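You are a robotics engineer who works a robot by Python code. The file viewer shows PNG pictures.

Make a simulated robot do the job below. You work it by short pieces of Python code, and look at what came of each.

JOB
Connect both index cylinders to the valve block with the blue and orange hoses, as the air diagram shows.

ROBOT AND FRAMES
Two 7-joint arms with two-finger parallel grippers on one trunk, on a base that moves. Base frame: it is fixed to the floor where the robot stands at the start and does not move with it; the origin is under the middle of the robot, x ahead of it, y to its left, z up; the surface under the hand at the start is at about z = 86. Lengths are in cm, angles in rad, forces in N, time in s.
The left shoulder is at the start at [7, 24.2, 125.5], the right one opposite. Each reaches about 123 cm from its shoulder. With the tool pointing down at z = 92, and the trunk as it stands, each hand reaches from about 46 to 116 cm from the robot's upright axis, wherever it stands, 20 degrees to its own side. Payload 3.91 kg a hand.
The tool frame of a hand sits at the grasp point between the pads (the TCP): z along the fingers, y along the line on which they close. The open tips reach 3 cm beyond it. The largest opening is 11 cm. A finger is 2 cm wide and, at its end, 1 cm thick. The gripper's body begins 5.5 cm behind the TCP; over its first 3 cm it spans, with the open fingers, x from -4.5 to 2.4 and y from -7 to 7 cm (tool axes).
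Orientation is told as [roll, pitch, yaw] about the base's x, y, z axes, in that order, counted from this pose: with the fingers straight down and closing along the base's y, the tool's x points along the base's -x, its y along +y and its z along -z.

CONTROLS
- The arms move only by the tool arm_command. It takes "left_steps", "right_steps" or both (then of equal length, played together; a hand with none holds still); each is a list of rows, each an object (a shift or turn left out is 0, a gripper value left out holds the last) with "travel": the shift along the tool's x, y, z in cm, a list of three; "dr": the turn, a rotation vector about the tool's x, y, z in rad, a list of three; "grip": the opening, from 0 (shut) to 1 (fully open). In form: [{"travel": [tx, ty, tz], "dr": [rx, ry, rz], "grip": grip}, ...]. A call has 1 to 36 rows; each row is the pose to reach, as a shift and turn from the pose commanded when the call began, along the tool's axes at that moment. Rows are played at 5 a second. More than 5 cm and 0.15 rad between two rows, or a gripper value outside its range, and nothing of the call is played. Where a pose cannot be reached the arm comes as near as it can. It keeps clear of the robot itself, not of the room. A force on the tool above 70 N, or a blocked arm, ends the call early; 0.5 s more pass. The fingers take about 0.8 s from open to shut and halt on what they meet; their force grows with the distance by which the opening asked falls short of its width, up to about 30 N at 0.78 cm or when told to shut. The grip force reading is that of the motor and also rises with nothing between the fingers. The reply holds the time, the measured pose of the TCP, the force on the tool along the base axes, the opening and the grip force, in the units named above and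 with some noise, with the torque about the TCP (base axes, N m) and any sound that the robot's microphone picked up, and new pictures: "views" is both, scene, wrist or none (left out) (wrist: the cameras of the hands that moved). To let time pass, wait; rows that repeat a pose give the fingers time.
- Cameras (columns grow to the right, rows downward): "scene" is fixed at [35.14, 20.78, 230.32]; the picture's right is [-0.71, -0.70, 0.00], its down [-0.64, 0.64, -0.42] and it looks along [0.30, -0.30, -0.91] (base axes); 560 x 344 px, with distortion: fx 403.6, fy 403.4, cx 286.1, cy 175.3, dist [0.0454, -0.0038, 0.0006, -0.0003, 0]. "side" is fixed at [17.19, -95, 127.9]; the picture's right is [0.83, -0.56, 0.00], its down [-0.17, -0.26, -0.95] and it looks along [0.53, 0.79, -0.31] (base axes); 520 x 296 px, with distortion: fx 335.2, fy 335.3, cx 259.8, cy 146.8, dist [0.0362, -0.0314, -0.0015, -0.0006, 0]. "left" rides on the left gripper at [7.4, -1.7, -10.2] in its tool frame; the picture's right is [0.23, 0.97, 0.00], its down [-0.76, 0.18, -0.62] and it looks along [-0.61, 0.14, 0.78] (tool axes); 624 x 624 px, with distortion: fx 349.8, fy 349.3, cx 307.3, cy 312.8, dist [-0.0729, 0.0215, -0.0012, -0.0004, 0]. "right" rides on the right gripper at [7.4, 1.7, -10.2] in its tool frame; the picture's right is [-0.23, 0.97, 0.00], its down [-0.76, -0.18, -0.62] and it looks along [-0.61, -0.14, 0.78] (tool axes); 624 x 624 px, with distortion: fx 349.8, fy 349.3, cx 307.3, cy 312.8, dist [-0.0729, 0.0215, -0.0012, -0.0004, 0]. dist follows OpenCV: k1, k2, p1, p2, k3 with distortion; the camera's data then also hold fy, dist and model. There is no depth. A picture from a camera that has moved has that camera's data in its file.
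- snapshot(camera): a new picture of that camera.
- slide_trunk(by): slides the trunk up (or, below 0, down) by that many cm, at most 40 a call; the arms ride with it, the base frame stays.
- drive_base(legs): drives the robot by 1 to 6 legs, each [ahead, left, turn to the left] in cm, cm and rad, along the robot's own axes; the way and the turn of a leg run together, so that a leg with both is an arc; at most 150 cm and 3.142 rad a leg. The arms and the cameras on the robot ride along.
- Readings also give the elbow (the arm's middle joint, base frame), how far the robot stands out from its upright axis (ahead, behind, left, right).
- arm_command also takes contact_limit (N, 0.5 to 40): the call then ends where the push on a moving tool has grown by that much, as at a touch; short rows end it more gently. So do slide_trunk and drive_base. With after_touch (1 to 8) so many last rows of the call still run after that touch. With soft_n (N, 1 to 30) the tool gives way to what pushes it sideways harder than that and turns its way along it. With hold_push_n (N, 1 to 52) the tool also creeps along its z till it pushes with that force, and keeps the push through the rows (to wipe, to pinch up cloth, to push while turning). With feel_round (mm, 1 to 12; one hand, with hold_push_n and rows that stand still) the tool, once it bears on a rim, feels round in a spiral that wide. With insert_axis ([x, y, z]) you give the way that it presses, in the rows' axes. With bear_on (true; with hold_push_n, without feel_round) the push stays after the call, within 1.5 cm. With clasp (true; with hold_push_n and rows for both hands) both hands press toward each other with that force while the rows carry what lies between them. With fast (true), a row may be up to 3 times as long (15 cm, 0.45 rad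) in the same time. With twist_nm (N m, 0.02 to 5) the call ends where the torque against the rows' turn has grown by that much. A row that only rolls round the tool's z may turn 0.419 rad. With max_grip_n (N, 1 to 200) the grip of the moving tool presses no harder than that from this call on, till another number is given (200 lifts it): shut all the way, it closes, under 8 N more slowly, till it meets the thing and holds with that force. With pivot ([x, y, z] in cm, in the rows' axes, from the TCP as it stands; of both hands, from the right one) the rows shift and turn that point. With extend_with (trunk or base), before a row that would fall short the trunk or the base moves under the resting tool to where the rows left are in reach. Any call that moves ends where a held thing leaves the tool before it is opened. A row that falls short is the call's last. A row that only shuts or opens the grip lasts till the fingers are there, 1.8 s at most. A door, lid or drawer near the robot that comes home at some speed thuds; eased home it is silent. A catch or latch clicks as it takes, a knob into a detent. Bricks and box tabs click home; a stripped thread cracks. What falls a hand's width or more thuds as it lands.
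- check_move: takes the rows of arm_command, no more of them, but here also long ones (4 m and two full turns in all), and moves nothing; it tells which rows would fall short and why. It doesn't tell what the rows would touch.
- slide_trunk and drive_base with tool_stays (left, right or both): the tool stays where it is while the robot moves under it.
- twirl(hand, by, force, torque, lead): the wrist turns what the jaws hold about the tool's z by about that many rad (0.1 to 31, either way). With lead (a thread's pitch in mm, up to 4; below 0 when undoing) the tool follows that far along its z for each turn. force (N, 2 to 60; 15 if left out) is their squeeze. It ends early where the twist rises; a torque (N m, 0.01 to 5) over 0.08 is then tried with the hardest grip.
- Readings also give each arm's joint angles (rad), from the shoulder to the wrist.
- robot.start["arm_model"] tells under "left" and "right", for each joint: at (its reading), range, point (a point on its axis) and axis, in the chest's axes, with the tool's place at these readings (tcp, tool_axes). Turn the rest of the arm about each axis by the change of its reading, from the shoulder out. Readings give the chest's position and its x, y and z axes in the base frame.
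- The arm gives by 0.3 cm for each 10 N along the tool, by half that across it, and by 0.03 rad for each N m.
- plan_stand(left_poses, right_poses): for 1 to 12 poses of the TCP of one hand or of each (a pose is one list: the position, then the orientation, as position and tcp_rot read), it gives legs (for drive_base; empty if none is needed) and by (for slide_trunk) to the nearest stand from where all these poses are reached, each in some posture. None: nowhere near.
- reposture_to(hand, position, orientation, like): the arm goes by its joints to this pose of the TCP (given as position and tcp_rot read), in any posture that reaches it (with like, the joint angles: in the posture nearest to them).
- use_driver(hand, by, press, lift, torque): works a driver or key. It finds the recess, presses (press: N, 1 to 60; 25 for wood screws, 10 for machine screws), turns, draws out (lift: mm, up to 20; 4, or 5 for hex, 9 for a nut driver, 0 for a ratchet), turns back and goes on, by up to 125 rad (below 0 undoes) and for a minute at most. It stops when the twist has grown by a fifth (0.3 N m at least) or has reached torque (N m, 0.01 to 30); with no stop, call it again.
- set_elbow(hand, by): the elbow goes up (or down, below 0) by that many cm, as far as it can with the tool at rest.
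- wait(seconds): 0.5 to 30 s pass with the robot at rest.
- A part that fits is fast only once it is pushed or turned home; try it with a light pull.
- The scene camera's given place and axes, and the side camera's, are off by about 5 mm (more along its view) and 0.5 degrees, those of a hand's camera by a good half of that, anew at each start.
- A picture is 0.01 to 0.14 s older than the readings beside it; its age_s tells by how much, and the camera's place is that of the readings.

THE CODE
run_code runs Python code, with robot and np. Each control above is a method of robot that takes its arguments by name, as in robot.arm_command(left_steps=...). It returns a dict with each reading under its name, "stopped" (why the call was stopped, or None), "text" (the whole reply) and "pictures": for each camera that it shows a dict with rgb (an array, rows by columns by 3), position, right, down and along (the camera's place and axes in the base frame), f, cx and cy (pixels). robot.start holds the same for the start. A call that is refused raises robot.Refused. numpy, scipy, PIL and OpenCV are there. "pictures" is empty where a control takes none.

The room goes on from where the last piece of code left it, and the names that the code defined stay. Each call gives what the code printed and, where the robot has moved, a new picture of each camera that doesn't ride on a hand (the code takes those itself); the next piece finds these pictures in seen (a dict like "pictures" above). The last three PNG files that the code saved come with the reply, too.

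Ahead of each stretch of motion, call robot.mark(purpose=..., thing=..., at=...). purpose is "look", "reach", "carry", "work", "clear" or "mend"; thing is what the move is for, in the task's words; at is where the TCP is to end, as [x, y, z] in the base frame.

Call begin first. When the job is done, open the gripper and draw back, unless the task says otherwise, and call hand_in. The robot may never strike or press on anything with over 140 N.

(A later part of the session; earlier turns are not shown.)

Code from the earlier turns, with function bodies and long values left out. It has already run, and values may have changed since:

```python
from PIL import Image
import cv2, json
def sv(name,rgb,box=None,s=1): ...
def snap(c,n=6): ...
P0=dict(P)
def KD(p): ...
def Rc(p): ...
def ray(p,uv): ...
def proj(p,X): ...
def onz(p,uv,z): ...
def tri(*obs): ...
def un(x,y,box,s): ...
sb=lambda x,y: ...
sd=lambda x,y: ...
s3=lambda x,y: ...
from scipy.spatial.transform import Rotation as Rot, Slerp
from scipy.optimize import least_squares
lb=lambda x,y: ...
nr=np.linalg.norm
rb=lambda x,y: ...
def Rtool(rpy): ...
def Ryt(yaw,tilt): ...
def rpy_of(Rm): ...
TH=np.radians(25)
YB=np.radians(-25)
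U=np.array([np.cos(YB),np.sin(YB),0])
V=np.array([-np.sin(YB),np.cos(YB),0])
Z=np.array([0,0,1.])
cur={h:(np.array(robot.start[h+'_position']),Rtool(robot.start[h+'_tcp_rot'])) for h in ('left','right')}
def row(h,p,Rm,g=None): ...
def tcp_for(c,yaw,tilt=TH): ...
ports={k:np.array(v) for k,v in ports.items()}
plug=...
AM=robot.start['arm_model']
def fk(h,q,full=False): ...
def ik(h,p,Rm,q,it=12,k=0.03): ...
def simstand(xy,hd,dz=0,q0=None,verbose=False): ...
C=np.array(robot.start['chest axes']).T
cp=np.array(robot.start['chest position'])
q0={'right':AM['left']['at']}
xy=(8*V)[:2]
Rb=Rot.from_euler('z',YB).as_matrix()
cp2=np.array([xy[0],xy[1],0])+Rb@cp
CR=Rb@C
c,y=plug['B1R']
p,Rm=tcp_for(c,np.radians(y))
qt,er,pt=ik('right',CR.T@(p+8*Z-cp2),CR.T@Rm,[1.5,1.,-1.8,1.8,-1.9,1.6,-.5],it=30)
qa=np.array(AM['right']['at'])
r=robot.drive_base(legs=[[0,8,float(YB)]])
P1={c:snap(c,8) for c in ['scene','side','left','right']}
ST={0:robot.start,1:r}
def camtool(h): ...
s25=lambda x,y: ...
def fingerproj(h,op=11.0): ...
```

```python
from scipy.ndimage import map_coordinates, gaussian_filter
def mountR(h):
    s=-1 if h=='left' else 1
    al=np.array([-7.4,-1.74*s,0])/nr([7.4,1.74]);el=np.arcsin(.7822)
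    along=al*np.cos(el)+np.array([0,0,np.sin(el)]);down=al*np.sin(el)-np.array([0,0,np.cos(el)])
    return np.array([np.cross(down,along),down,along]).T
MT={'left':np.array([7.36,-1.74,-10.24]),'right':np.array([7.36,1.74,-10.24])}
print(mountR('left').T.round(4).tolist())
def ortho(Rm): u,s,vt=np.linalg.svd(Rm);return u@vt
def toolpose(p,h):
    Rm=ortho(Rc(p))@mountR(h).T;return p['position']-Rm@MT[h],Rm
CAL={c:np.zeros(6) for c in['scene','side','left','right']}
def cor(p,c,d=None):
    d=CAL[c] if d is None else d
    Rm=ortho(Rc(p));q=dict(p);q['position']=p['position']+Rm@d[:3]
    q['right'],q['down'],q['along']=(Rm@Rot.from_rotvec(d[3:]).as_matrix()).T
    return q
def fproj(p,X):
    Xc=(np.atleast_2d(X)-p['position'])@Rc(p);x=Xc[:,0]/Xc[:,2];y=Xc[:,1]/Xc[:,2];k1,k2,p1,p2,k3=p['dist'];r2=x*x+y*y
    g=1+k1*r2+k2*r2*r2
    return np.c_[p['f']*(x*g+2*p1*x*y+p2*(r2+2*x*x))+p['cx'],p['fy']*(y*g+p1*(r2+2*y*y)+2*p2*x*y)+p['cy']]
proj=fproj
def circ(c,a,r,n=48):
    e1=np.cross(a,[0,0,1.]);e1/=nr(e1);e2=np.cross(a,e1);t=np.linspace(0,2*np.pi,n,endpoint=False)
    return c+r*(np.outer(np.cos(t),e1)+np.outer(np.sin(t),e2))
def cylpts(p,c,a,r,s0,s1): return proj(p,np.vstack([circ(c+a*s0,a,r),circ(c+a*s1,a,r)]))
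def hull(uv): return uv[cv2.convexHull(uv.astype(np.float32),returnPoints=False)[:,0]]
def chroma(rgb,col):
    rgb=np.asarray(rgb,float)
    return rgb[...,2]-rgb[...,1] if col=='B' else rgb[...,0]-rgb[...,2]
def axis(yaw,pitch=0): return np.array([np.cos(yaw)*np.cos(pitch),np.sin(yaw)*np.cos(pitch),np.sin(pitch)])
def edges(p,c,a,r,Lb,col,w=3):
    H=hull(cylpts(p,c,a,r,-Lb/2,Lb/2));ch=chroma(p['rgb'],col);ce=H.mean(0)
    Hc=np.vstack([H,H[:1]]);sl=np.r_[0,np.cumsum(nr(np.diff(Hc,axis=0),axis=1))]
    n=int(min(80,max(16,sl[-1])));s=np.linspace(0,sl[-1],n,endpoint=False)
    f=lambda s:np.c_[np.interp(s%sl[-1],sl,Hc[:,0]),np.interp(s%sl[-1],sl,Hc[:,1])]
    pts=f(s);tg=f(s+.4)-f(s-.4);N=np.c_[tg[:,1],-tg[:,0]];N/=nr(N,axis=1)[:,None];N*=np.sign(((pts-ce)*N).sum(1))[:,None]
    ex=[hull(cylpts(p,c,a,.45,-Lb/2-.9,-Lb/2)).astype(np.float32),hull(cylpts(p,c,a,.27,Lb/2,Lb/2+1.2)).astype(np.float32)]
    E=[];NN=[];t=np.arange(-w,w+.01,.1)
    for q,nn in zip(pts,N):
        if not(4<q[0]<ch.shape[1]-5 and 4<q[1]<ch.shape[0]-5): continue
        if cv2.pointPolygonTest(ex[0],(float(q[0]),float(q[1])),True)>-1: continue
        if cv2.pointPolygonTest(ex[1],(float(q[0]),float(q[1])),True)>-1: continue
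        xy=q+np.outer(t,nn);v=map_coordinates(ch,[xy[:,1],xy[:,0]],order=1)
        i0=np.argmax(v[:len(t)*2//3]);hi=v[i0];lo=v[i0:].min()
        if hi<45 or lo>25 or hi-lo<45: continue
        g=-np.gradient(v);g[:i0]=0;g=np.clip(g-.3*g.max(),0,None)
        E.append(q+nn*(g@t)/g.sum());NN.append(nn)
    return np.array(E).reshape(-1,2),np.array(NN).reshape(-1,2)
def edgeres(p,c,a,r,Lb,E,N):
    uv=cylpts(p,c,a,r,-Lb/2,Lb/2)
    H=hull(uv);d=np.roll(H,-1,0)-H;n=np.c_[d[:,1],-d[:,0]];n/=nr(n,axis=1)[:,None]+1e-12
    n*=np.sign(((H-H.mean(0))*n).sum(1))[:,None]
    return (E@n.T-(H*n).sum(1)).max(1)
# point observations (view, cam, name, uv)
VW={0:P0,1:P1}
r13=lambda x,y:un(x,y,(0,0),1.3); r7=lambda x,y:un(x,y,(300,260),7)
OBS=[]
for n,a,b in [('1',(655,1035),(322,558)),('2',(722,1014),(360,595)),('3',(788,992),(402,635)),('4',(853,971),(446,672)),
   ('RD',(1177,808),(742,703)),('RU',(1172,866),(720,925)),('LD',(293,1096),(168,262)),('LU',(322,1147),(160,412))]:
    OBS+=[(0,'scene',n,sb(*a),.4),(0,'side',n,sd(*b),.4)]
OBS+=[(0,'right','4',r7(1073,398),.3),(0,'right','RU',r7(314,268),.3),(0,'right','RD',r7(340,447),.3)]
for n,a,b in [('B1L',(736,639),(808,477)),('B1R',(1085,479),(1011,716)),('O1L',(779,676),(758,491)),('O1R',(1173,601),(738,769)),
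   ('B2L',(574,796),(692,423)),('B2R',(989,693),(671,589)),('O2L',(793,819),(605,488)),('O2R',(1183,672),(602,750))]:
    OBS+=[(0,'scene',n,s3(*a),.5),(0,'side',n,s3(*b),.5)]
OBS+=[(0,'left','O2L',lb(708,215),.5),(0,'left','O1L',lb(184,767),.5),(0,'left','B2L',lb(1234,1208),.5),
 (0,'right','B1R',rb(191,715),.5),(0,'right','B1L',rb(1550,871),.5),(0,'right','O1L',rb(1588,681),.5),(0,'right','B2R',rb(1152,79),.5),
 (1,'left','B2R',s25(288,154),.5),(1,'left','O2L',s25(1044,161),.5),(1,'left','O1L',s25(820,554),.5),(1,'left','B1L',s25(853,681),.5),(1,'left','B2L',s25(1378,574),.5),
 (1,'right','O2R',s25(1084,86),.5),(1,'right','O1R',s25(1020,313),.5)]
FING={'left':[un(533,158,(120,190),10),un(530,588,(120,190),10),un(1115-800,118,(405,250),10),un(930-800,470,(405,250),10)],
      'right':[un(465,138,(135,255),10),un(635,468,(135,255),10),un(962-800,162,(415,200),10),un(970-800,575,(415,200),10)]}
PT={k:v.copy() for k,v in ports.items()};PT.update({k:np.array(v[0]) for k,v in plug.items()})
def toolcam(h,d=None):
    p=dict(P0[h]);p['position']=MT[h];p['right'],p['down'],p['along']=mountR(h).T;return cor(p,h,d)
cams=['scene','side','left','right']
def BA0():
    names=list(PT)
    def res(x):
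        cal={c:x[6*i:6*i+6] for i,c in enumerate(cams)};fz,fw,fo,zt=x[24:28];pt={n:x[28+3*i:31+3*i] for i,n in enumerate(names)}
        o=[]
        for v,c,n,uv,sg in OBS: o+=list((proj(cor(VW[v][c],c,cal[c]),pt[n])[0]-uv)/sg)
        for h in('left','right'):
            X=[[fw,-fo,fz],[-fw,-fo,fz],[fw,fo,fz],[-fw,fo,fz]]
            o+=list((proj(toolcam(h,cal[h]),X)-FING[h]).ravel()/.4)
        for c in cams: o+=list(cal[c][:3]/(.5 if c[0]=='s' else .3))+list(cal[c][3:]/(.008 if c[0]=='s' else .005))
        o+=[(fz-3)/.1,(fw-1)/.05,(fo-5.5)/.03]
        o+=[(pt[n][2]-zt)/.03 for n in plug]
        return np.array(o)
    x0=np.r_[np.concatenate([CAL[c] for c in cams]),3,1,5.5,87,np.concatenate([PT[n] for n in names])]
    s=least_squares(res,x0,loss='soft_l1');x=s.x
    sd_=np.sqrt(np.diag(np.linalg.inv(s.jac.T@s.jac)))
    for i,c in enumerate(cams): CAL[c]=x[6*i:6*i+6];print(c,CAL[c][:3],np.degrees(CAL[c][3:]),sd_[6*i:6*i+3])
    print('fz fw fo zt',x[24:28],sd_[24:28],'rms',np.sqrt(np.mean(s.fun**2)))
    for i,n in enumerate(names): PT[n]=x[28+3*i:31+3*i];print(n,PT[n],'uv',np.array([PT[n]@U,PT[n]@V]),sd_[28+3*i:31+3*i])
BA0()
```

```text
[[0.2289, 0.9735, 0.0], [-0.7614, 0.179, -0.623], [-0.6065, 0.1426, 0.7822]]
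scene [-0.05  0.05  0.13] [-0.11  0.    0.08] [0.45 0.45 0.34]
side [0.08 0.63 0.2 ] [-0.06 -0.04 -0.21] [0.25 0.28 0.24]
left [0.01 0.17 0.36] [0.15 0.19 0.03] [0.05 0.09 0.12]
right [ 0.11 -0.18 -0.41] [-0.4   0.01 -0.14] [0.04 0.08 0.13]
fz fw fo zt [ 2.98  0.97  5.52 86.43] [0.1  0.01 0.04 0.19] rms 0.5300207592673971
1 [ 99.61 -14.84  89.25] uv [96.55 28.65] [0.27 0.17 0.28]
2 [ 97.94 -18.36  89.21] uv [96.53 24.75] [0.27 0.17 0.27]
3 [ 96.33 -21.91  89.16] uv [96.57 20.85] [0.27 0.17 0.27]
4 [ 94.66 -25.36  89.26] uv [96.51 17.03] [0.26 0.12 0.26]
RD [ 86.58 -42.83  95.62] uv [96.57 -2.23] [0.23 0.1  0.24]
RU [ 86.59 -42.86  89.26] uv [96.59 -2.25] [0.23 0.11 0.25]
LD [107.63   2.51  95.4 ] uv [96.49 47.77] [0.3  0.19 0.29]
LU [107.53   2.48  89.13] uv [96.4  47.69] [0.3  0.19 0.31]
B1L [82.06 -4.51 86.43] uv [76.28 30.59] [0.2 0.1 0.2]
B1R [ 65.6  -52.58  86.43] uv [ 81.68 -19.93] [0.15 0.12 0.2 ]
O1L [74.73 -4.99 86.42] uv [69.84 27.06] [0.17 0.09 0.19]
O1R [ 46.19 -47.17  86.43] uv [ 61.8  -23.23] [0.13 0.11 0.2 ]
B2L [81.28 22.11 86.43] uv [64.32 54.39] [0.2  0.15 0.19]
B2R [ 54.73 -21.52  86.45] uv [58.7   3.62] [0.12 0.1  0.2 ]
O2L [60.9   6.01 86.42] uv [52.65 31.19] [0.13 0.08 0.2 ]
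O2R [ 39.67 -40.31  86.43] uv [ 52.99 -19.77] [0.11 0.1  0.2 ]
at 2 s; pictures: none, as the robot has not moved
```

```python
from scipy.interpolate import CubicSpline
def yawfrom(v,c,a,b,z=86.43):
    p=cor(VW[v][c],c);d=onz(p,b,z)-onz(p,a,z);return np.arctan2(d[1],d[0])
YAW={'B1L':yawfrom(1,'left',s25(816,677),s25(899,684)),'B1R':yawfrom(0,'right',rb(249,721),rb(123,710)),
'O1L':yawfrom(1,'left',s25(781,541),s25(863,570)),'O1R':yawfrom(1,'right',s25(1058,311),s25(972,315)),
'B2L':yawfrom(0,'left',lb(1186,1165),lb(1293,1253)),'B2R':yawfrom(1,'left',s25(344,175),s25(224,131)),
'O2L':yawfrom(0,'left',lb(622,145),lb(812,295)),'O2R':yawfrom(1,'right',s25(1127,73),s25(1029,99))}
print({k:round(np.degrees(v),1) for k,v in YAW.items()})
def now(h):
    p=robot.snapshot(camera=h)['pictures'][h];cur[h]=toolpose(p,h);return cur[h]
def sm(t): return t*t*(3-2*t)
def bez(Pp,t):
    Pp=[np.array(x,float) for x in Pp]
    while len(Pp)>1: Pp=[a+(b-a)*t for a,b in zip(Pp[:-1],Pp[1:])]
    return Pp[0]
def path(h,ctrl,R1,n,g=None,rot=(0,1),gs=(0,.7),start=None,yawway=True):
    """Bezier from the present pose by control points; orientation by roll/pitch/yaw."""
    p0,Ra=cur[h] if start is None else start
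    e0=rpy_of(Ra);e1=rpy_of(R1);out=[]
    for i in range(1,n+1):
        t=i/n;s=.6*sm(t)+.4*t
        w=np.clip((t-rot[0])/(rot[1]-rot[0]),0,1);w=.5*sm(w)+.5*w
        gg=None if g is None else g[0]+(g[1]-g[0])*np.clip((t-gs[0])/(gs[1]-gs[0]),0,1)
        out.append((bez([p0]+list(ctrl),s),Rtool(e0+(e1-e0)*w),gg))
    return out
def rows(h,pl): return [row(h,*x) for x in pl]
def stepmax(h,pl):
    q=[cur[h]]+[x[:2] for x in pl]
    return max(nr(a[0]-b[0]) for a,b in zip(q[:-1],q[1:])),max(nr(Rot.from_matrix(a[1].T@b[1]).as_rotvec()) for a,b in zip(q[:-1],q[1:]))
def brief(r):
    print('stopped',r['stopped'],'|',' | '.join(l for l in r['text'].split('\n') if not any(l.startswith(k) for k in('trunk travel','robot x','stands out','chest axes','left_elbow','right_elbow'))))
GO=3.4/11
pR,RR_=tcp_for(PT['B1R'],YAW['B1R']);pL,RL_=tcp_for(PT['B1L'],YAW['B1L'])
robot.mark(purpose='reach',thing='blue hose, right end',at=[float(x) for x in pR+9*Z])
r=robot.reposture_to(hand='right',position=[float(x) for x in pR+9*Z],orientation=[float(x) for x in rpy_of(RR_)],like=[float(x) for x in qt])
brief(r)
```

```text
{'B1L': np.float64(72.4), 'B1R': np.float64(-108.5), 'O1L': np.float64(57.6), 'O1R': np.float64(-124.9), 'B2L': np.float64(59.2), 'B2R': np.float64(-121.7), 'O2L': np.float64(65.3), 'O2R': np.float64(-114.7)}
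stopped None | time: 10.3 | left_position: [64.6, -5.11, 115.44] | left_tcp_rot: [0.003, 0.002, -0.441] | left_force: [-0.6, 0.3, -0.3] | left_ft_torque: [0.06, 0.01, -0.01] | left_opening: 11.02 | left_grasp_force: 0.1 | left_joint angles: [1.525, 0.829, -1.318, 2.161, -1.482, 1.77, -1.803] | right_position: [66.02, -51.32, 97.83] | right_tcp_rot: [-0.001, -0.437, -1.892] | right_force: [-0.3, 0.1, -0.7] | right_ft_torque: [0.01, -0.02, -0.05] | right_opening: 11.0 | right_grasp_force: 0.1 | right_joint angles: [1.632, 0.695, -1.841, 1.676, -1.838, 1.669, -0.695] | chest position: [2.91, 7.39, 125.67]
at 10 s; pictures: scene, side
```

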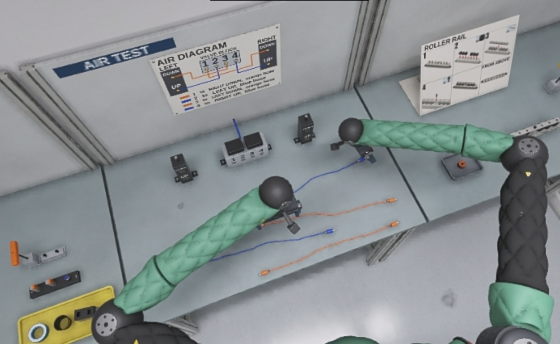

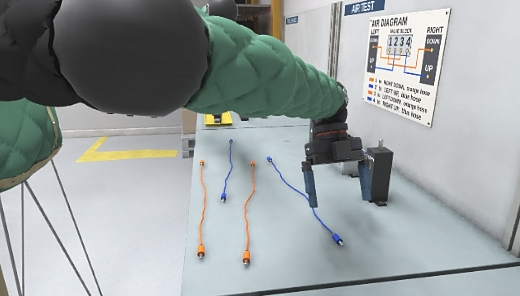

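```python
VW[2]={'right':snap('right'),'left':snap('left')}
for h in('left','right'): now(h);print(h,cur[h][0],r[h+'_position'])
n=16
pl=path('left',[pL+12*Z,pL+3.5*Z],RL_,n,g=(1,GO),rot=(0,.9))
pr=path('right',[pR+3.5*Z],RR_,n,g=(1,GO))
print(stepmax('left',pl),stepmax('right',pr))
ck=robot.check_move(left_steps=rows('left',pl),right_steps=rows('right',pr));print(ck['text'])
assert 'every row' in ck['text']
robot.mark(purpose='reach',thing='blue hose, both ends',at=[float(x) for x in pL+3.5*Z])
r=robot.arm_command(left_steps=rows('left',pl),right_steps=rows('right',pr));brief(r)
VW[3]={'right':snap('right'),'left':snap('left')};ST[3]=r
for h,t in(('left',pL),('right',pR)): now(h);print(h,cur[h][0]-t,np.degrees(rpy_of(cur[h][1])))
sv('a.png',VW[2]['right']['rgb'],(0,0,624,400),s=2)
sv('b.png',VW[3]['left']['rgb'],(0,0,624,400),s=2)
sv('c.png',VW[3]['right']['rgb'],(0,0,624,400),s=2)
```

```text
left [ 64.71  -5.3  115.47] [64.6, -5.11, 115.44]
right [ 66.04 -51.25  97.9 ] [66.02, -51.32, 97.83]
(np.float64(2.635069914680212), np.float64(0.15244546043302498)) (np.float64(0.4481820144778699), np.float64(0.0003212300060709954))
every row is in reach
Traceback (most recent call last):
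  File "code13", line 11, in <module>
    r=robot.arm_command(left_steps=rows('left',pl),right_steps=rows('right',pr));brief(r)
Refused: row 7 steps farther than a row can; nothing moved
at 10 s; pictures: scene, side
```

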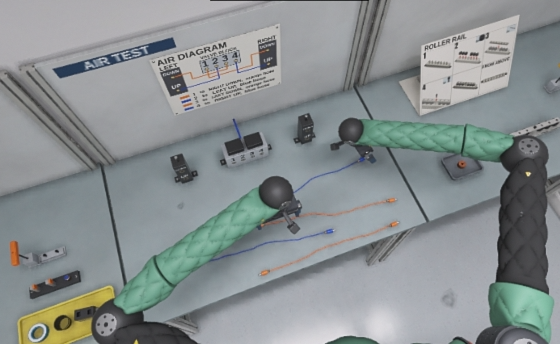

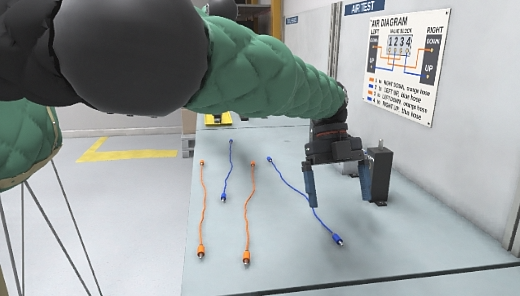

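```python
n=18
pl=path('left',[pL+12*Z,pL+3.5*Z],RL_,n,g=(1,GO),rot=(0,.9))
pr=path('right',[pR+3.5*Z],RR_,n,g=(1,GO))
print(stepmax('left',pl),stepmax('right',pr))
robot.mark(purpose='reach',thing='blue hose, both ends',at=[float(x) for x in pL+3.5*Z])
r=robot.arm_command(left_steps=rows('left',pl),right_steps=rows('right',pr));brief(r)
VW[3]={'right':snap('right'),'left':snap('left')};ST[3]=r
for h,t in(('left',pL),('right',pR)): now(h);print(h,cur[h][0]-t,np.degrees(rpy_of(cur[h][1])))
sv('a.png',VW[2]['right']['rgb'],(0,0,624,400),s=2)
sv('b.png',VW[3]['left']['rgb'],(0,0,624,400),s=2)
sv('c.png',VW[3]['right']['rgb'],(0,0,624,400),s=2)
```

```text
(np.float64(2.3439860758573032), np.float64(0.1354787770545174)) (np.float64(0.3986865875115158), np.float64(0.00028572433216050565))
stopped None | time: 14.8 | left_position: [81.46, -5.41, 92.57] | left_tcp_rot: [0.004, -0.44, 1.263] | left_force: [0.4, 0.0, -0.5] | left_ft_torque: [0.01, 0.0, -0.02] | left_opening: 3.4 | left_grasp_force: 0.0 | left_joint angles: [1.471, 0.675, -1.717, 1.735, -1.845, 1.787, -0.36] | right_position: [65.94, -51.71, 92.31] | right_tcp_rot: [0.001, -0.429, -1.896] | right_force: [-0.4, -0.5, 0.3] | right_ft_torque: [-0.01, -0.02, 0.02] | right_opening: 3.4 | right_grasp_force: 0.1 | right_joint angles: [1.592, 0.682, -1.883, 1.653, -1.868, 1.595, -0.677] | left joints allow a turn about the tool's z of: [2.618, -3.491] | right joints allow a turn about the tool's z of: [3.84, -2.269] | chest position: [3.02, 7.18, 125.58]
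left [-0.33  0.07  3.59] [  0.23 -25.22  72.24]
right [ 0.05 -0.04  3.49] [   0.05  -24.68 -108.4 ]
at 15 s; pictures: scene, side, a.png, b.png, c.png
```

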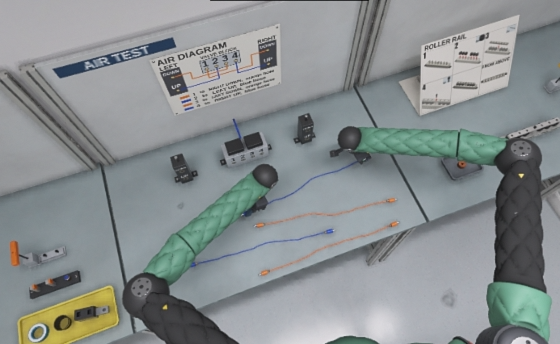

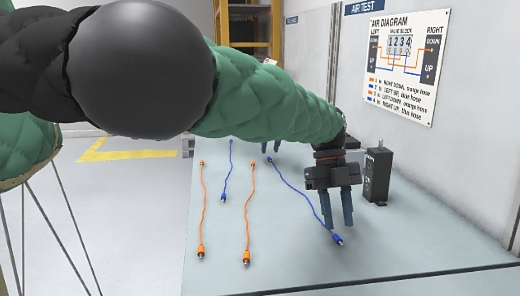

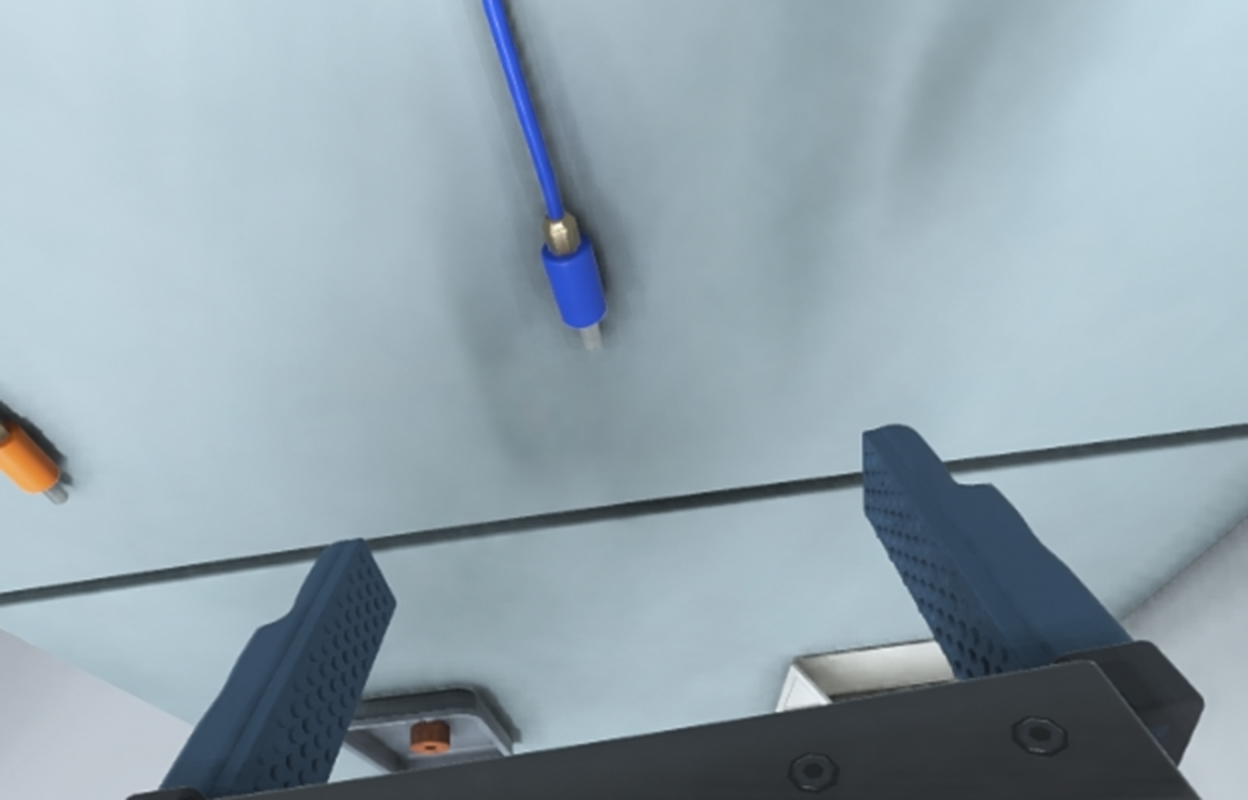

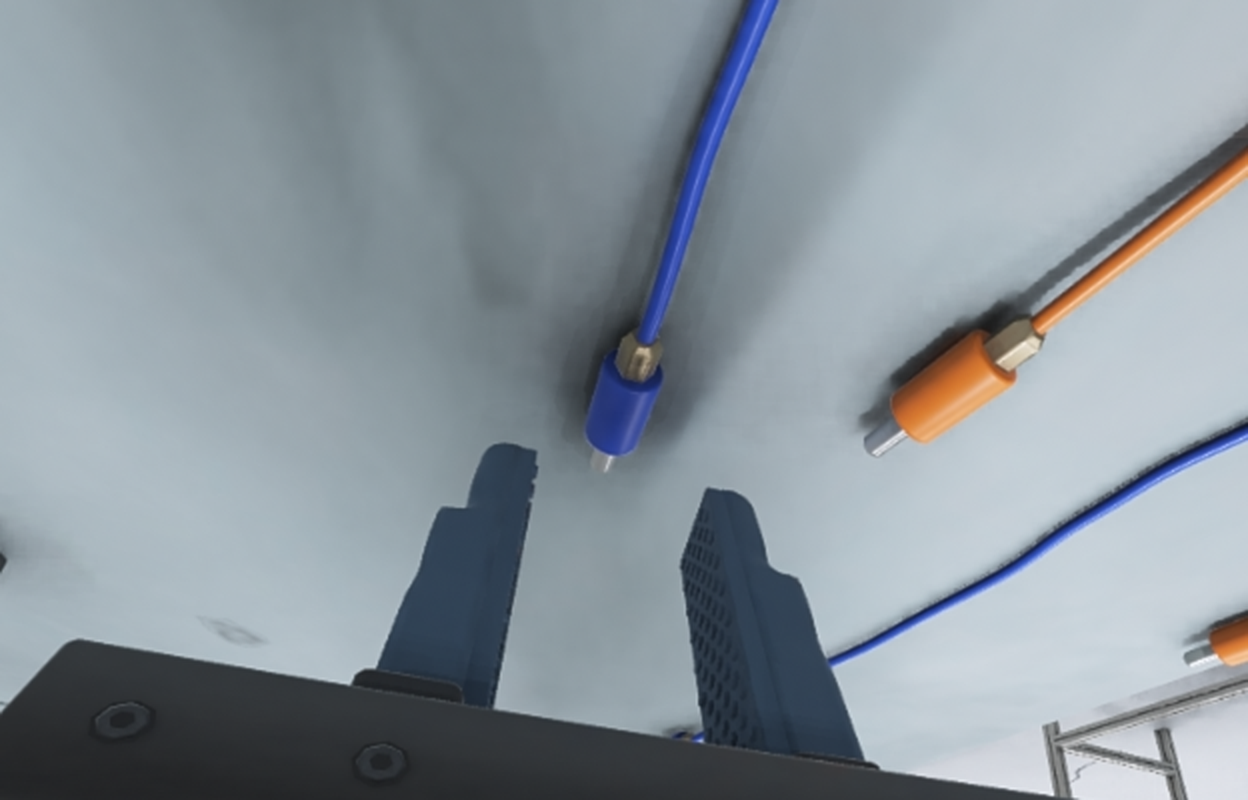

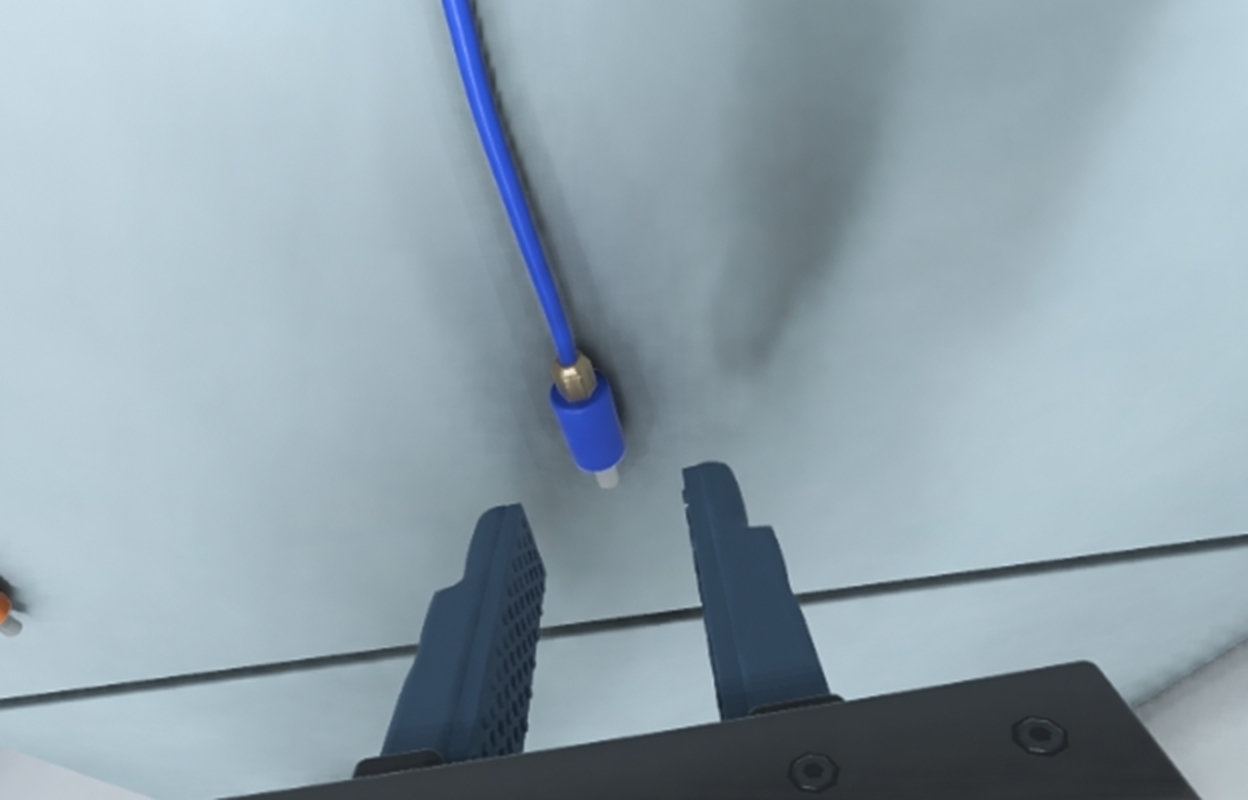

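```python
GE={'r':.7,'L':2.2,'z':86.43}
PV=[(0,'left','O2L'),(0,'left','O1L'),(0,'left','B2L'),(0,'right','B1R'),(0,'right','B1L'),(0,'right','O1L'),(0,'right','B2R'),
(1,'left','B2R'),(1,'left','O2L'),(1,'left','O1L'),(1,'left','B1L'),(1,'left','B2L'),(1,'right','O2R'),(1,'right','O1R'),
(2,'right','B1R'),(2,'right','O1R'),(3,'right','B1R'),(3,'left','B1L'),(3,'left','O1L'),(3,'left','O2L')]
POSE={} # per-view pose corrections
def view(v,c): return cor(VW[v][c],c)
def chroma(rgb,col):
    rgb=np.asarray(rgb,float)
    return rgb[...,2]-rgb[...,1] if col=='B' else rgb[...,0]-rgb[...,2]
def BA(w=3,posesig=.02,verbose=True):
    ED=[(v,c,n)+edges(view(v,c),PT[n],axis(YAW[n]),GE['r'],GE['L'],n[0],w) for v,c,n in PV]
    ED=[e for e in ED if len(e[3])>5]
    names=list(PT);pn=list(YAW)
    vk=sorted({(v,c) for v,c,*_ in PV}|{(v,c) for v,c,*_ in OBS if c in('left','right')},key=str)
    i1=30+3*len(names);i2=i1+len(pn)
    def res(x):
        cal={c:x[6*i:6*i+6] for i,c in enumerate(cams)};fz,fw,fo,zt,rr,Lb=x[24:30];pt={n:x[30+3*i:33+3*i] for i,n in enumerate(names)}
        yw=dict(zip(pn,x[i1:i2]));dp={k:x[i2+3*i:i2+3*i+3] for i,k in enumerate(vk)}
        cv={}
        def gv(v,c):
            if (v,c) not in cv:
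                q=cor(VW[v][c],c,cal[c]);q['position']=q['position']+dp.get((v,c),0);cv[(v,c)]=q
            return cv[(v,c)]
        o=[]
        for v,c,n,uv,sg in OBS:
            if n in pn and c[0]!='s': continue
            o.append((proj(gv(v,c),pt[n])[0]-uv)/sg)
        for v,c,n,E,N in ED: o.append(edgeres(gv(v,c),pt[n],axis(yw[n]),rr,Lb,E,N)/.8)
        for h in('left','right'):
            X=[[fw,-fo,fz],[-fw,-fo,fz],[fw,fo,fz],[-fw,fo,fz]]
            o.append((proj(toolcam(h,cal[h]),X)-FING[h]).ravel()/.4)
        for c in cams: o+=[cal[c][:3]/(.5 if c[0]=='s' else .3),cal[c][3:]/(.008 if c[0]=='s' else .005)]
        o.append([(fz-3)/.1,(fw-1)/.05,(fo-5.5)/.03])
        o.append([(pt[n][2]-zt)/.02 for n in pn]);o.append([(yw[n]-YAW[n])/.1 for n in pn]);o.append(x[i2:]/posesig)
        return np.concatenate(o)
    x0=np.r_[np.concatenate([CAL[c] for c in cams]),3,1,5.5,GE['z'],GE['r'],GE['L'],np.concatenate([PT[n] for n in names]),[YAW[n] for n in pn],np.zeros(3*len(vk))]
    s=least_squares(res,x0,loss='soft_l1',max_nfev=15,x_scale='jac');x=s.x
    sd_=np.sqrt(np.diag(np.linalg.inv(s.jac.T@s.jac)))
    for i,c in enumerate(cams): CAL[c]=x[6*i:6*i+6]
    GE['z'],GE['r'],GE['L']=x[27:30]
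    for i,n in enumerate(names): PT[n]=x[30+3*i:33+3*i]
    for i,n in enumerate(pn): YAW[n]=x[i1+i]
    if verbose:
        for i,c in enumerate(cams): print(c,CAL[c][:3],np.degrees(CAL[c][3:]),sd_[6*i:6*i+3])
        print('fz fw fo zt r L',x[24:30].round(3).tolist(),sd_[24:30],'rms',np.sqrt(np.mean(s.fun**2)))
        for i,n in enumerate(names): print(n,PT[n],'uv',np.array([PT[n]@U,PT[n]@V]),sd_[30+3*i:33+3*i],round(np.degrees(YAW.get(n,0)),1))
        print('pose corr max',np.abs(x[i2:]).max())
import time
t=time.time();BA(5,verbose=False);BA(3);print(time.time()-t)
def tile(p,c,a,half=45,s=6,extra=None):
    uv=proj(p,c)[0];x0,y0=int(uv[0])-half,int(uv[1])-half
    im=np.array(Image.fromarray(np.asarray(p['rgb']).astype(np.uint8)).crop((x0,y0,x0+2*half,y0+2*half)).resize((2*half*s,2*half*s),Image.BICUBIC))
    T=lambda q:np.round(((q-[x0,y0]+.5)*s-.5)*16).astype(np.int32)
    if a is not None:
        Lb=GE['L']
        cv2.polylines(im,[T(hull(cylpts(p,c,a,GE['r'],-Lb/2,Lb/2)))],True,(0,255,0),1,cv2.LINE_AA,4)
        cv2.polylines(im,[T(hull(cylpts(p,c,a,GE.get('pr',.27),Lb/2,Lb/2+GE.get('pl',1.2))))],True,(255,0,0),1,cv2.LINE_AA,4)
    for e in extra or []: cv2.polylines(im,[T(proj(p,e))],True,(255,0,255),1,cv2.LINE_AA,4)
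    return im
T_=[tile(view(v,c),PT[n],axis(YAW[n])) for v,c,n in [(3,'left','B1L'),(3,'left','O1L'),(3,'right','B1R'),(2,'right','B1R'),(1,'left','O2L'),(1,'right','O2R')]]
sv('a.png',np.vstack([np.hstack(T_[:3]),np.hstack(T_[3:])]))
```

```text
scene [-0.1   0.09  0.21] [-0.14  0.03  0.08] [0.46 0.46 0.3 ]
side [-0.    0.46  0.34] [-0.05 -0.1  -0.13] [0.22 0.24 0.21]
left [-0.03  0.2   0.31] [0.25 0.31 0.07] [0.02 0.06 0.06]
right [ 0.03 -0.13 -0.49] [-0.24  0.25 -0.05] [0.02 0.06 0.06]
fz fw fo zt r L [2.998, 0.97, 5.549, 86.653, 0.675, 2.048] [0.09 0.01 0.02 0.07 0.   0.02] rms 0.3837111534125548
1 [ 99.39 -14.71  89.43] uv [96.3  28.67] [0.19 0.15 0.22] 0.0
2 [ 97.72 -18.23  89.4 ] uv [96.27 24.78] [0.18 0.15 0.21] 0.0
3 [ 96.12 -21.77  89.35] uv [96.32 20.89] [0.18 0.15 0.21] 0.0
4 [ 94.46 -25.2   89.45] uv [96.26 17.08] [0.16 0.08 0.19] 0.0
RD [ 86.38 -42.68  95.78] uv [96.33 -2.18] [0.14 0.05 0.17] 0.0
RU [ 86.39 -42.69  89.43] uv [96.33 -2.18] [0.14 0.06 0.18] 0.0
LD [107.39   2.6   95.59] uv [96.23 47.74] [0.21 0.16 0.24] 0.0
LU [107.28   2.57  89.33] uv [96.14 47.67] [0.21 0.17 0.25] 0.0
B1L [81.82 -4.36 86.66] uv [76.   30.63] [0.02 0.05 0.07] 71.2
B1R [ 65.46 -52.41  86.66] uv [ 81.48 -19.84] [0.04 0.04 0.07] -108.8
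O1L [74.57 -4.85 86.65] uv [69.63 27.12] [0.03 0.04 0.07] 55.9
O1R [ 46.09 -47.02  86.65] uv [ 61.65 -23.14] [0.05 0.05 0.07] -124.0
B2L [81.07 22.08 86.65] uv [64.14 54.27] [0.05 0.07 0.07] 58.9
B2R [ 54.67 -21.26  86.66] uv [58.53  3.83] [0.04 0.04 0.07] -121.3
O2L [60.81  6.09 86.62] uv [52.54 31.22] [0.04 0.04 0.07] 65.3
O2R [ 39.56 -40.16  86.65] uv [ 52.82 -19.68] [0.04 0.05 0.07] -114.4
pose corr max 0.10595036133954515
23.30406618118286
at 15 s; pictures: a.png
```

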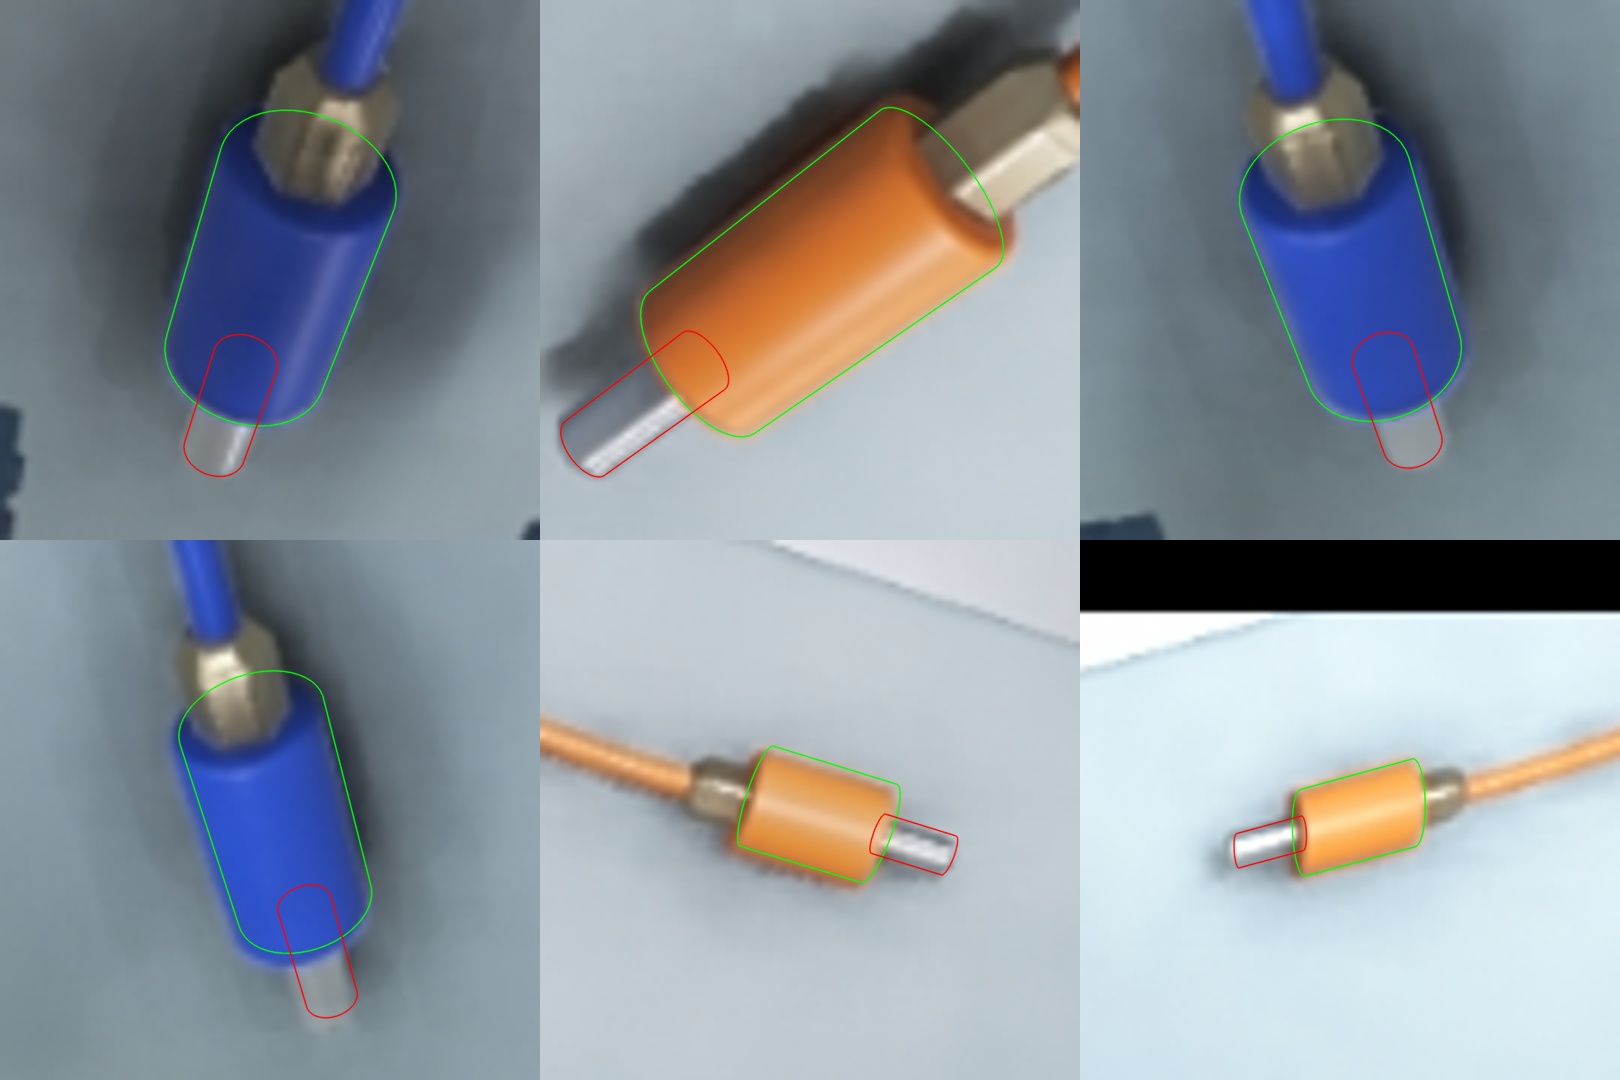

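```python
BA(3,posesig=.06)
def fitplug(p,c,yaw,col,r=None,Lb=None,zsig=.1,free_pitch=False,w=(5,3,2.5)):
    r=r or GE['r'];Lb=Lb or GE['L'];x=np.r_[c,yaw,0.];z0=c[2]
    for ww in w:
        E,N=edges(p,x[:3],axis(x[3],x[4]),r,Lb,col,ww)
        f=lambda x:np.r_[edgeres(p,x[:3],axis(x[3],x[4]),r,Lb,E,N)/.5,(x[2]-z0)/zsig,(x[3]-yaw)/.05,x[4]/(.1 if free_pitch else .003)]
        s=least_squares(f,x,loss='soft_l1');x=s.x
    return x,len(E),np.sqrt(np.mean(s.fun[:-3]**2))*.5
G={}
for h,n in(('left','B1L'),('right','B1R')):
    x,ne,rms=fitplug(view(3,h),PT[n],YAW[n],'B');print(h,x[:3],np.degrees(x[3:]),ne,rms);G[h]=x
```

```text
scene [-0.11  0.1   0.26] [-0.13  0.04  0.12] [0.46 0.46 0.32]
side [-0.02  0.4   0.36] [-0.06 -0.09 -0.1 ] [0.23 0.24 0.23]
left [-0.04  0.2   0.33] [0.22 0.34 0.16] [0.03 0.06 0.07]
right [ 0.02 -0.1  -0.46] [-0.16  0.3  -0.01] [0.03 0.07 0.07]
fz fw fo zt r L [2.967, 0.964, 5.53, 86.691, 0.674, 2.066] [0.1  0.01 0.03 0.09 0.   0.02] rms 0.30544061716107024
1 [ 99.38 -14.74  89.46] uv [96.3  28.64] [0.19 0.16 0.23] 0.0
2 [ 97.72 -18.25  89.43] uv [96.27 24.75] [0.19 0.15 0.22] 0.0
3 [ 96.11 -21.79  89.38] uv [96.31 20.87] [0.18 0.15 0.22] 0.0
4 [ 94.45 -25.22  89.48] uv [96.25 17.06] [0.17 0.09 0.2 ] 0.0
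RD [ 86.36 -42.7   95.82] uv [96.32 -2.21] [0.15 0.07 0.18] 0.0
RU [ 86.36 -42.7   89.46] uv [96.32 -2.2 ] [0.14 0.07 0.19] 0.0
LD [107.39   2.56  95.61] uv [96.24 47.71] [0.21 0.17 0.25] 0.0
LU [107.27   2.53  89.36] uv [96.15 47.63] [0.22 0.18 0.26] 0.0
B1L [81.81 -4.37 86.7 ] uv [75.99 30.61] [0.05 0.06 0.09] 71.1
B1R [ 65.45 -52.39  86.69] uv [ 81.46 -19.82] [0.05 0.06 0.09] -108.7
O1L [74.57 -4.85 86.69] uv [69.63 27.12] [0.05 0.06 0.09] 55.8
O1R [ 46.1  -46.98  86.69] uv [ 61.64 -23.1 ] [0.08 0.06 0.09] -124.4
B2L [81.09 22.04 86.69] uv [64.18 54.25] [0.07 0.09 0.09] 58.9
B2R [ 54.68 -21.21  86.69] uv [58.52  3.88] [0.05 0.06 0.09] -121.3
O2L [60.84  6.08 86.68] uv [52.57 31.22] [0.05 0.06 0.09] 65.3
O2R [ 39.58 -40.11  86.69] uv [ 52.82 -19.63] [0.07 0.07 0.09] -114.5
pose corr max 0.08902946555630968
left [81.78 -4.52 86.81] [71.04 -0.01] 47 0.12902553725445198
right [ 65.56 -52.3   86.77] [-108.69    0.01] 54 0.19275579149830477
at 15 s; pictures: none, as the robot has not moved
```

```python
DT=.22 # tip centre below the plug's axis
def tcp_for(c,yaw,tilt=TH):
    Rm=Ryt(yaw,tilt); return np.array(c)-np.array([0,0,DT])-3*Rm[:,2],Rm
pls={}
for h,n in(('left','B1L'),('right','B1R')):
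    x,ne,rms=fitplug(view(3,h),np.r_[PT[n][:2],86.67],YAW[n],'B',zsig=.005);G[h]=x
    cur[h]=toolpose(VW[3][h],h)
    p,Rm=tcp_for(x[:3],x[3]);print(h,x,p)
    pls[h]=path(h,[p+1.5*Z,p],Rm,7,g=(GO,2.6/11))
robot.mark(purpose='reach',thing='blue hose, both ends',at=[float(x) for x in pls['left'][-1][0]])
r=robot.arm_command(left_steps=rows('left',pls['left']),right_steps=rows('right',pls['right']),contact_limit=4);brief(r)
VW[4]={'right':snap('right'),'left':snap('left')};ST[4]=r
T_=[]
def intool(h,x,p):
    t,Rm=toolpose(p,h);return Rm.T@(x[:3]-t),Rm.T@axis(x[3],x[4])
for h,n in(('left','B1L'),('right','B1R')):
    now(h);print(h,'off',cur[h][0]-pls[h][-1][0],np.degrees(rpy_of(cur[h][1])))
    x,ne,rms=fitplug(view(4,h),G[h][:3],G[h][3],'B',zsig=.3);print(x,ne,rms,intool(h,x,VW[4][h]))
    T_.append(tile(view(4,h),G[h][:3],axis(G[h][3]),half=65))
sv('a.png',np.hstack(T_))
```

```text
left [81.81 -4.36 86.67  1.24 -0.  ] [81.4  -5.55 89.17]
right [ 65.5  -52.41  86.67  -1.89   0.  ] [ 65.91 -51.21  89.17]
stopped stopped in row 7 (right hand): the force on the tool changed by as much as was asked; the commanded pose now lies on the row's line, as far along as the tool got | time: 17.2 | left_position: [81.47, -5.38, 89.28] | left_tcp_rot: [-0.001, -0.438, 1.243] | left_force: [-0.2, 0.4, 0.5] | left_ft_torque: [0.0, 0.02, 0.01] | left_opening: 2.56 | left_grasp_force: 0.0 | left_joint angles: [1.44, 0.67, -1.735, 1.721, -1.885, 1.747, -0.375] | right_position: [65.87, -51.34, 89.1] | right_tcp_rot: [0.002, -0.442, -1.894] | right_force: [0.4, 0.7, 0.3] | right_ft_torque: [0.0, 0.02, -0.01] | right_opening: 2.56 | right_grasp_force: 0.1 | right_joint angles: [1.557, 0.668, -1.897, 1.637, -1.897, 1.574, -0.66] | left joints allow a turn about the tool's z of: [2.618, -3.491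] | right joints allow a turn about the tool's z of: [3.84, -2.269] | chest position: [3.03, 7.18, 125.57] | stopped in row 7 (right hand): the force on the tool changed by as much as was asked; the commanded pose now lies on the row's line, as far along as the tool got
left off [0.12 0.06 0.07] [  0.02 -25.16  71.1 ]
[81.88 -4.55 86.77  1.25  0.  ] 31 0.04328165256495736 (array([ 0.13, -0.04,  2.67]), array([-0.91,  0.01,  0.43]))
right off [-0.05  0.03 -0.1 ] [   0.09  -25.31 -108.59]
[ 65.42 -52.3   86.63  -1.91  -0.  ] 37 0.11400283487103186 (array([-0.05, -0.07,  2.72]), array([-0.9 , -0.01,  0.43]))
at 17 s; pictures: scene, side, a.png
```

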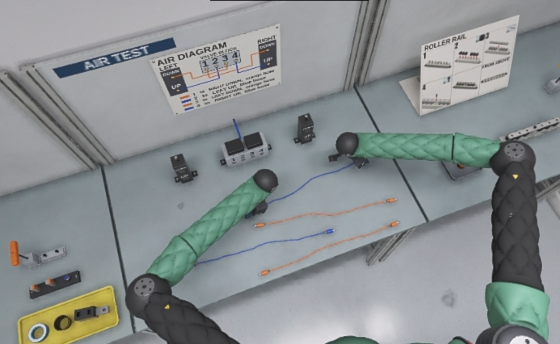

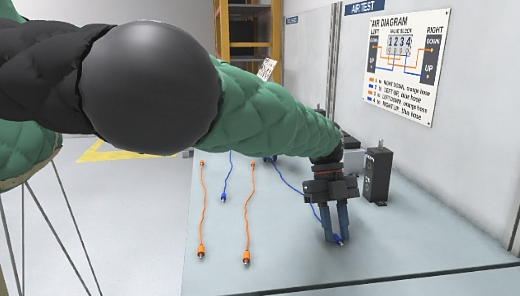

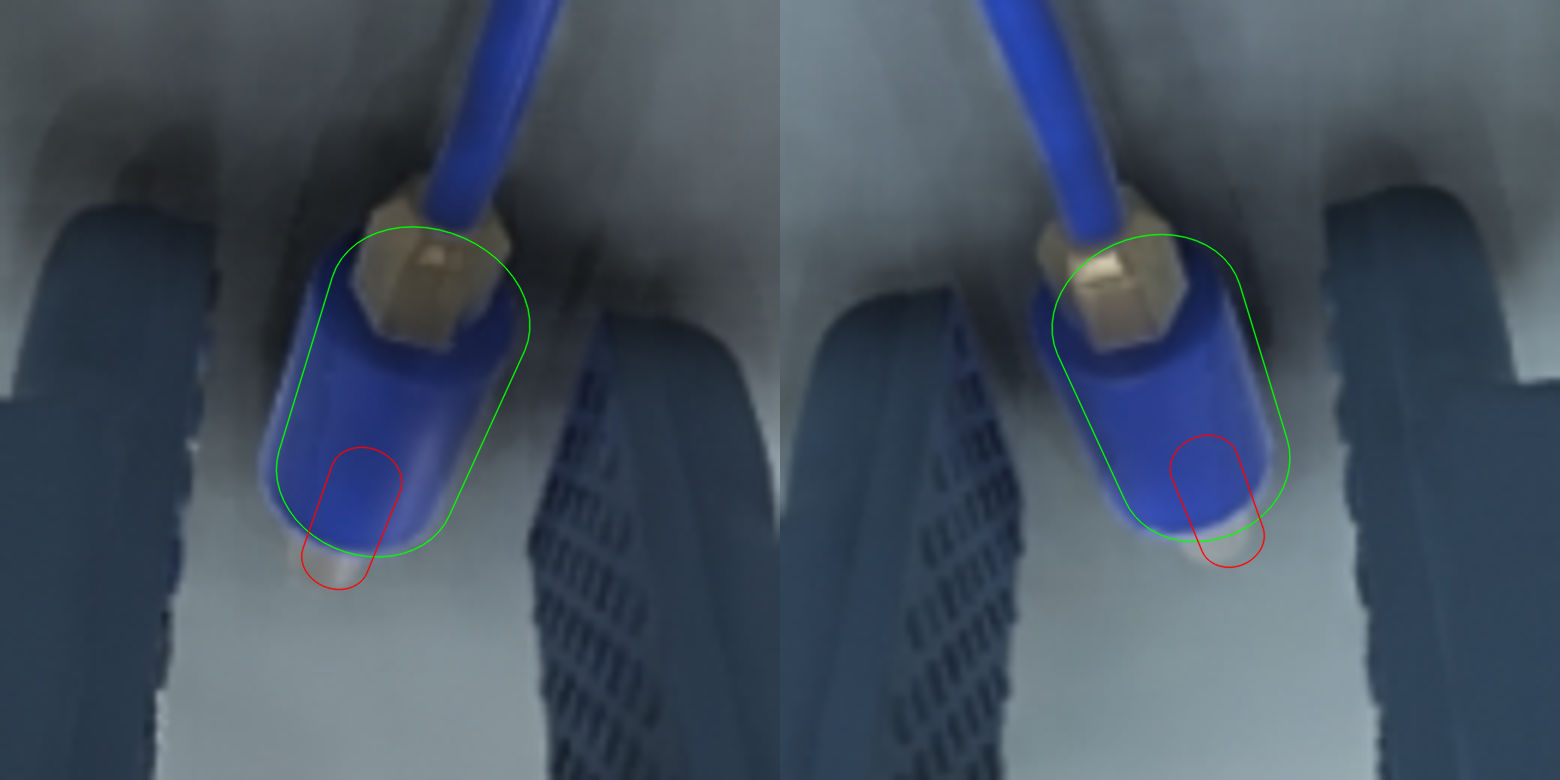

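```python
robot.mark(purpose='reach',thing='blue hose, both ends',at=[float(x) for x in cur['left'][0]])
r=robot.arm_command(left_steps=[{'grip':0}],right_steps=[{'grip':0}]);brief(r)
VW[5]={'right':snap('right'),'left':snap('left')};ST[5]=r
T_=[]
for h,n in(('left','B1L'),('right','B1R')):
    now(h);print(h,'off',cur[h][0]-pls[h][-1][0],np.degrees(rpy_of(cur[h][1])))
    x,ne,rms=fitplug(view(5,h),G[h][:3],G[h][3],'B',zsig=.3,free_pitch=True);print(x,ne,rms,intool(h,x,VW[5][h]))
    T_.append(tile(view(5,h),x[:3],axis(x[3],x[4]),half=65))
sv('a.png',np.hstack(T_))
```

```text
stopped None | time: 18.2 | left_position: [81.43, -5.41, 89.29] | left_tcp_rot: [-0.001, -0.438, 1.243] | left_force: [0.5, 0.2, 0.0] | left_mean force: [-0.02, 0.15, 0.02] | left_ft_torque: [-0.02, 0.01, -0.01] | left_opening: 1.19 | left_grasp_force: 30.0 | left_joint angles: [1.44, 0.668, -1.735, 1.721, -1.885, 1.747, -0.377] | right_position: [65.83, -51.38, 89.13] | right_tcp_rot: [0.002, -0.442, -1.894] | right_force: [-0.9, -0.8, 1.6] | right_mean force: [-0.13, -0.25, 0.6] | right_ft_torque: [-0.03, -0.03, -0.02] | right_opening: 1.23 | right_grasp_force: 29.9 | right_joint angles: [1.557, 0.668, -1.897, 1.637, -1.897, 1.574, -0.661] | left joints allow a turn about the tool's z of: [2.618, -3.491] | right joints allow a turn about the tool's z of: [3.84, -2.269] | chest position: [3.01, 7.19, 125.58]
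left off [0.07 0.02 0.08] [  0.07 -25.17  71.07]
[81.88 -4.3  86.68  1.25  0.  ] 14 0.12010396717132638 (array([-0.09,  0.01,  2.87]), array([-0.91,  0.01,  0.42]))
right off [-0.08 -0.02 -0.08] [   0.05  -25.32 -108.58]
[ 65.5  -52.22  86.69  -1.89  -0.02] 17 0.12386286530610127 (array([0.08, 0.01, 2.62]), array([-0.9 ,  0.  ,  0.44]))
at 18 s; pictures: scene, side, a.png
```

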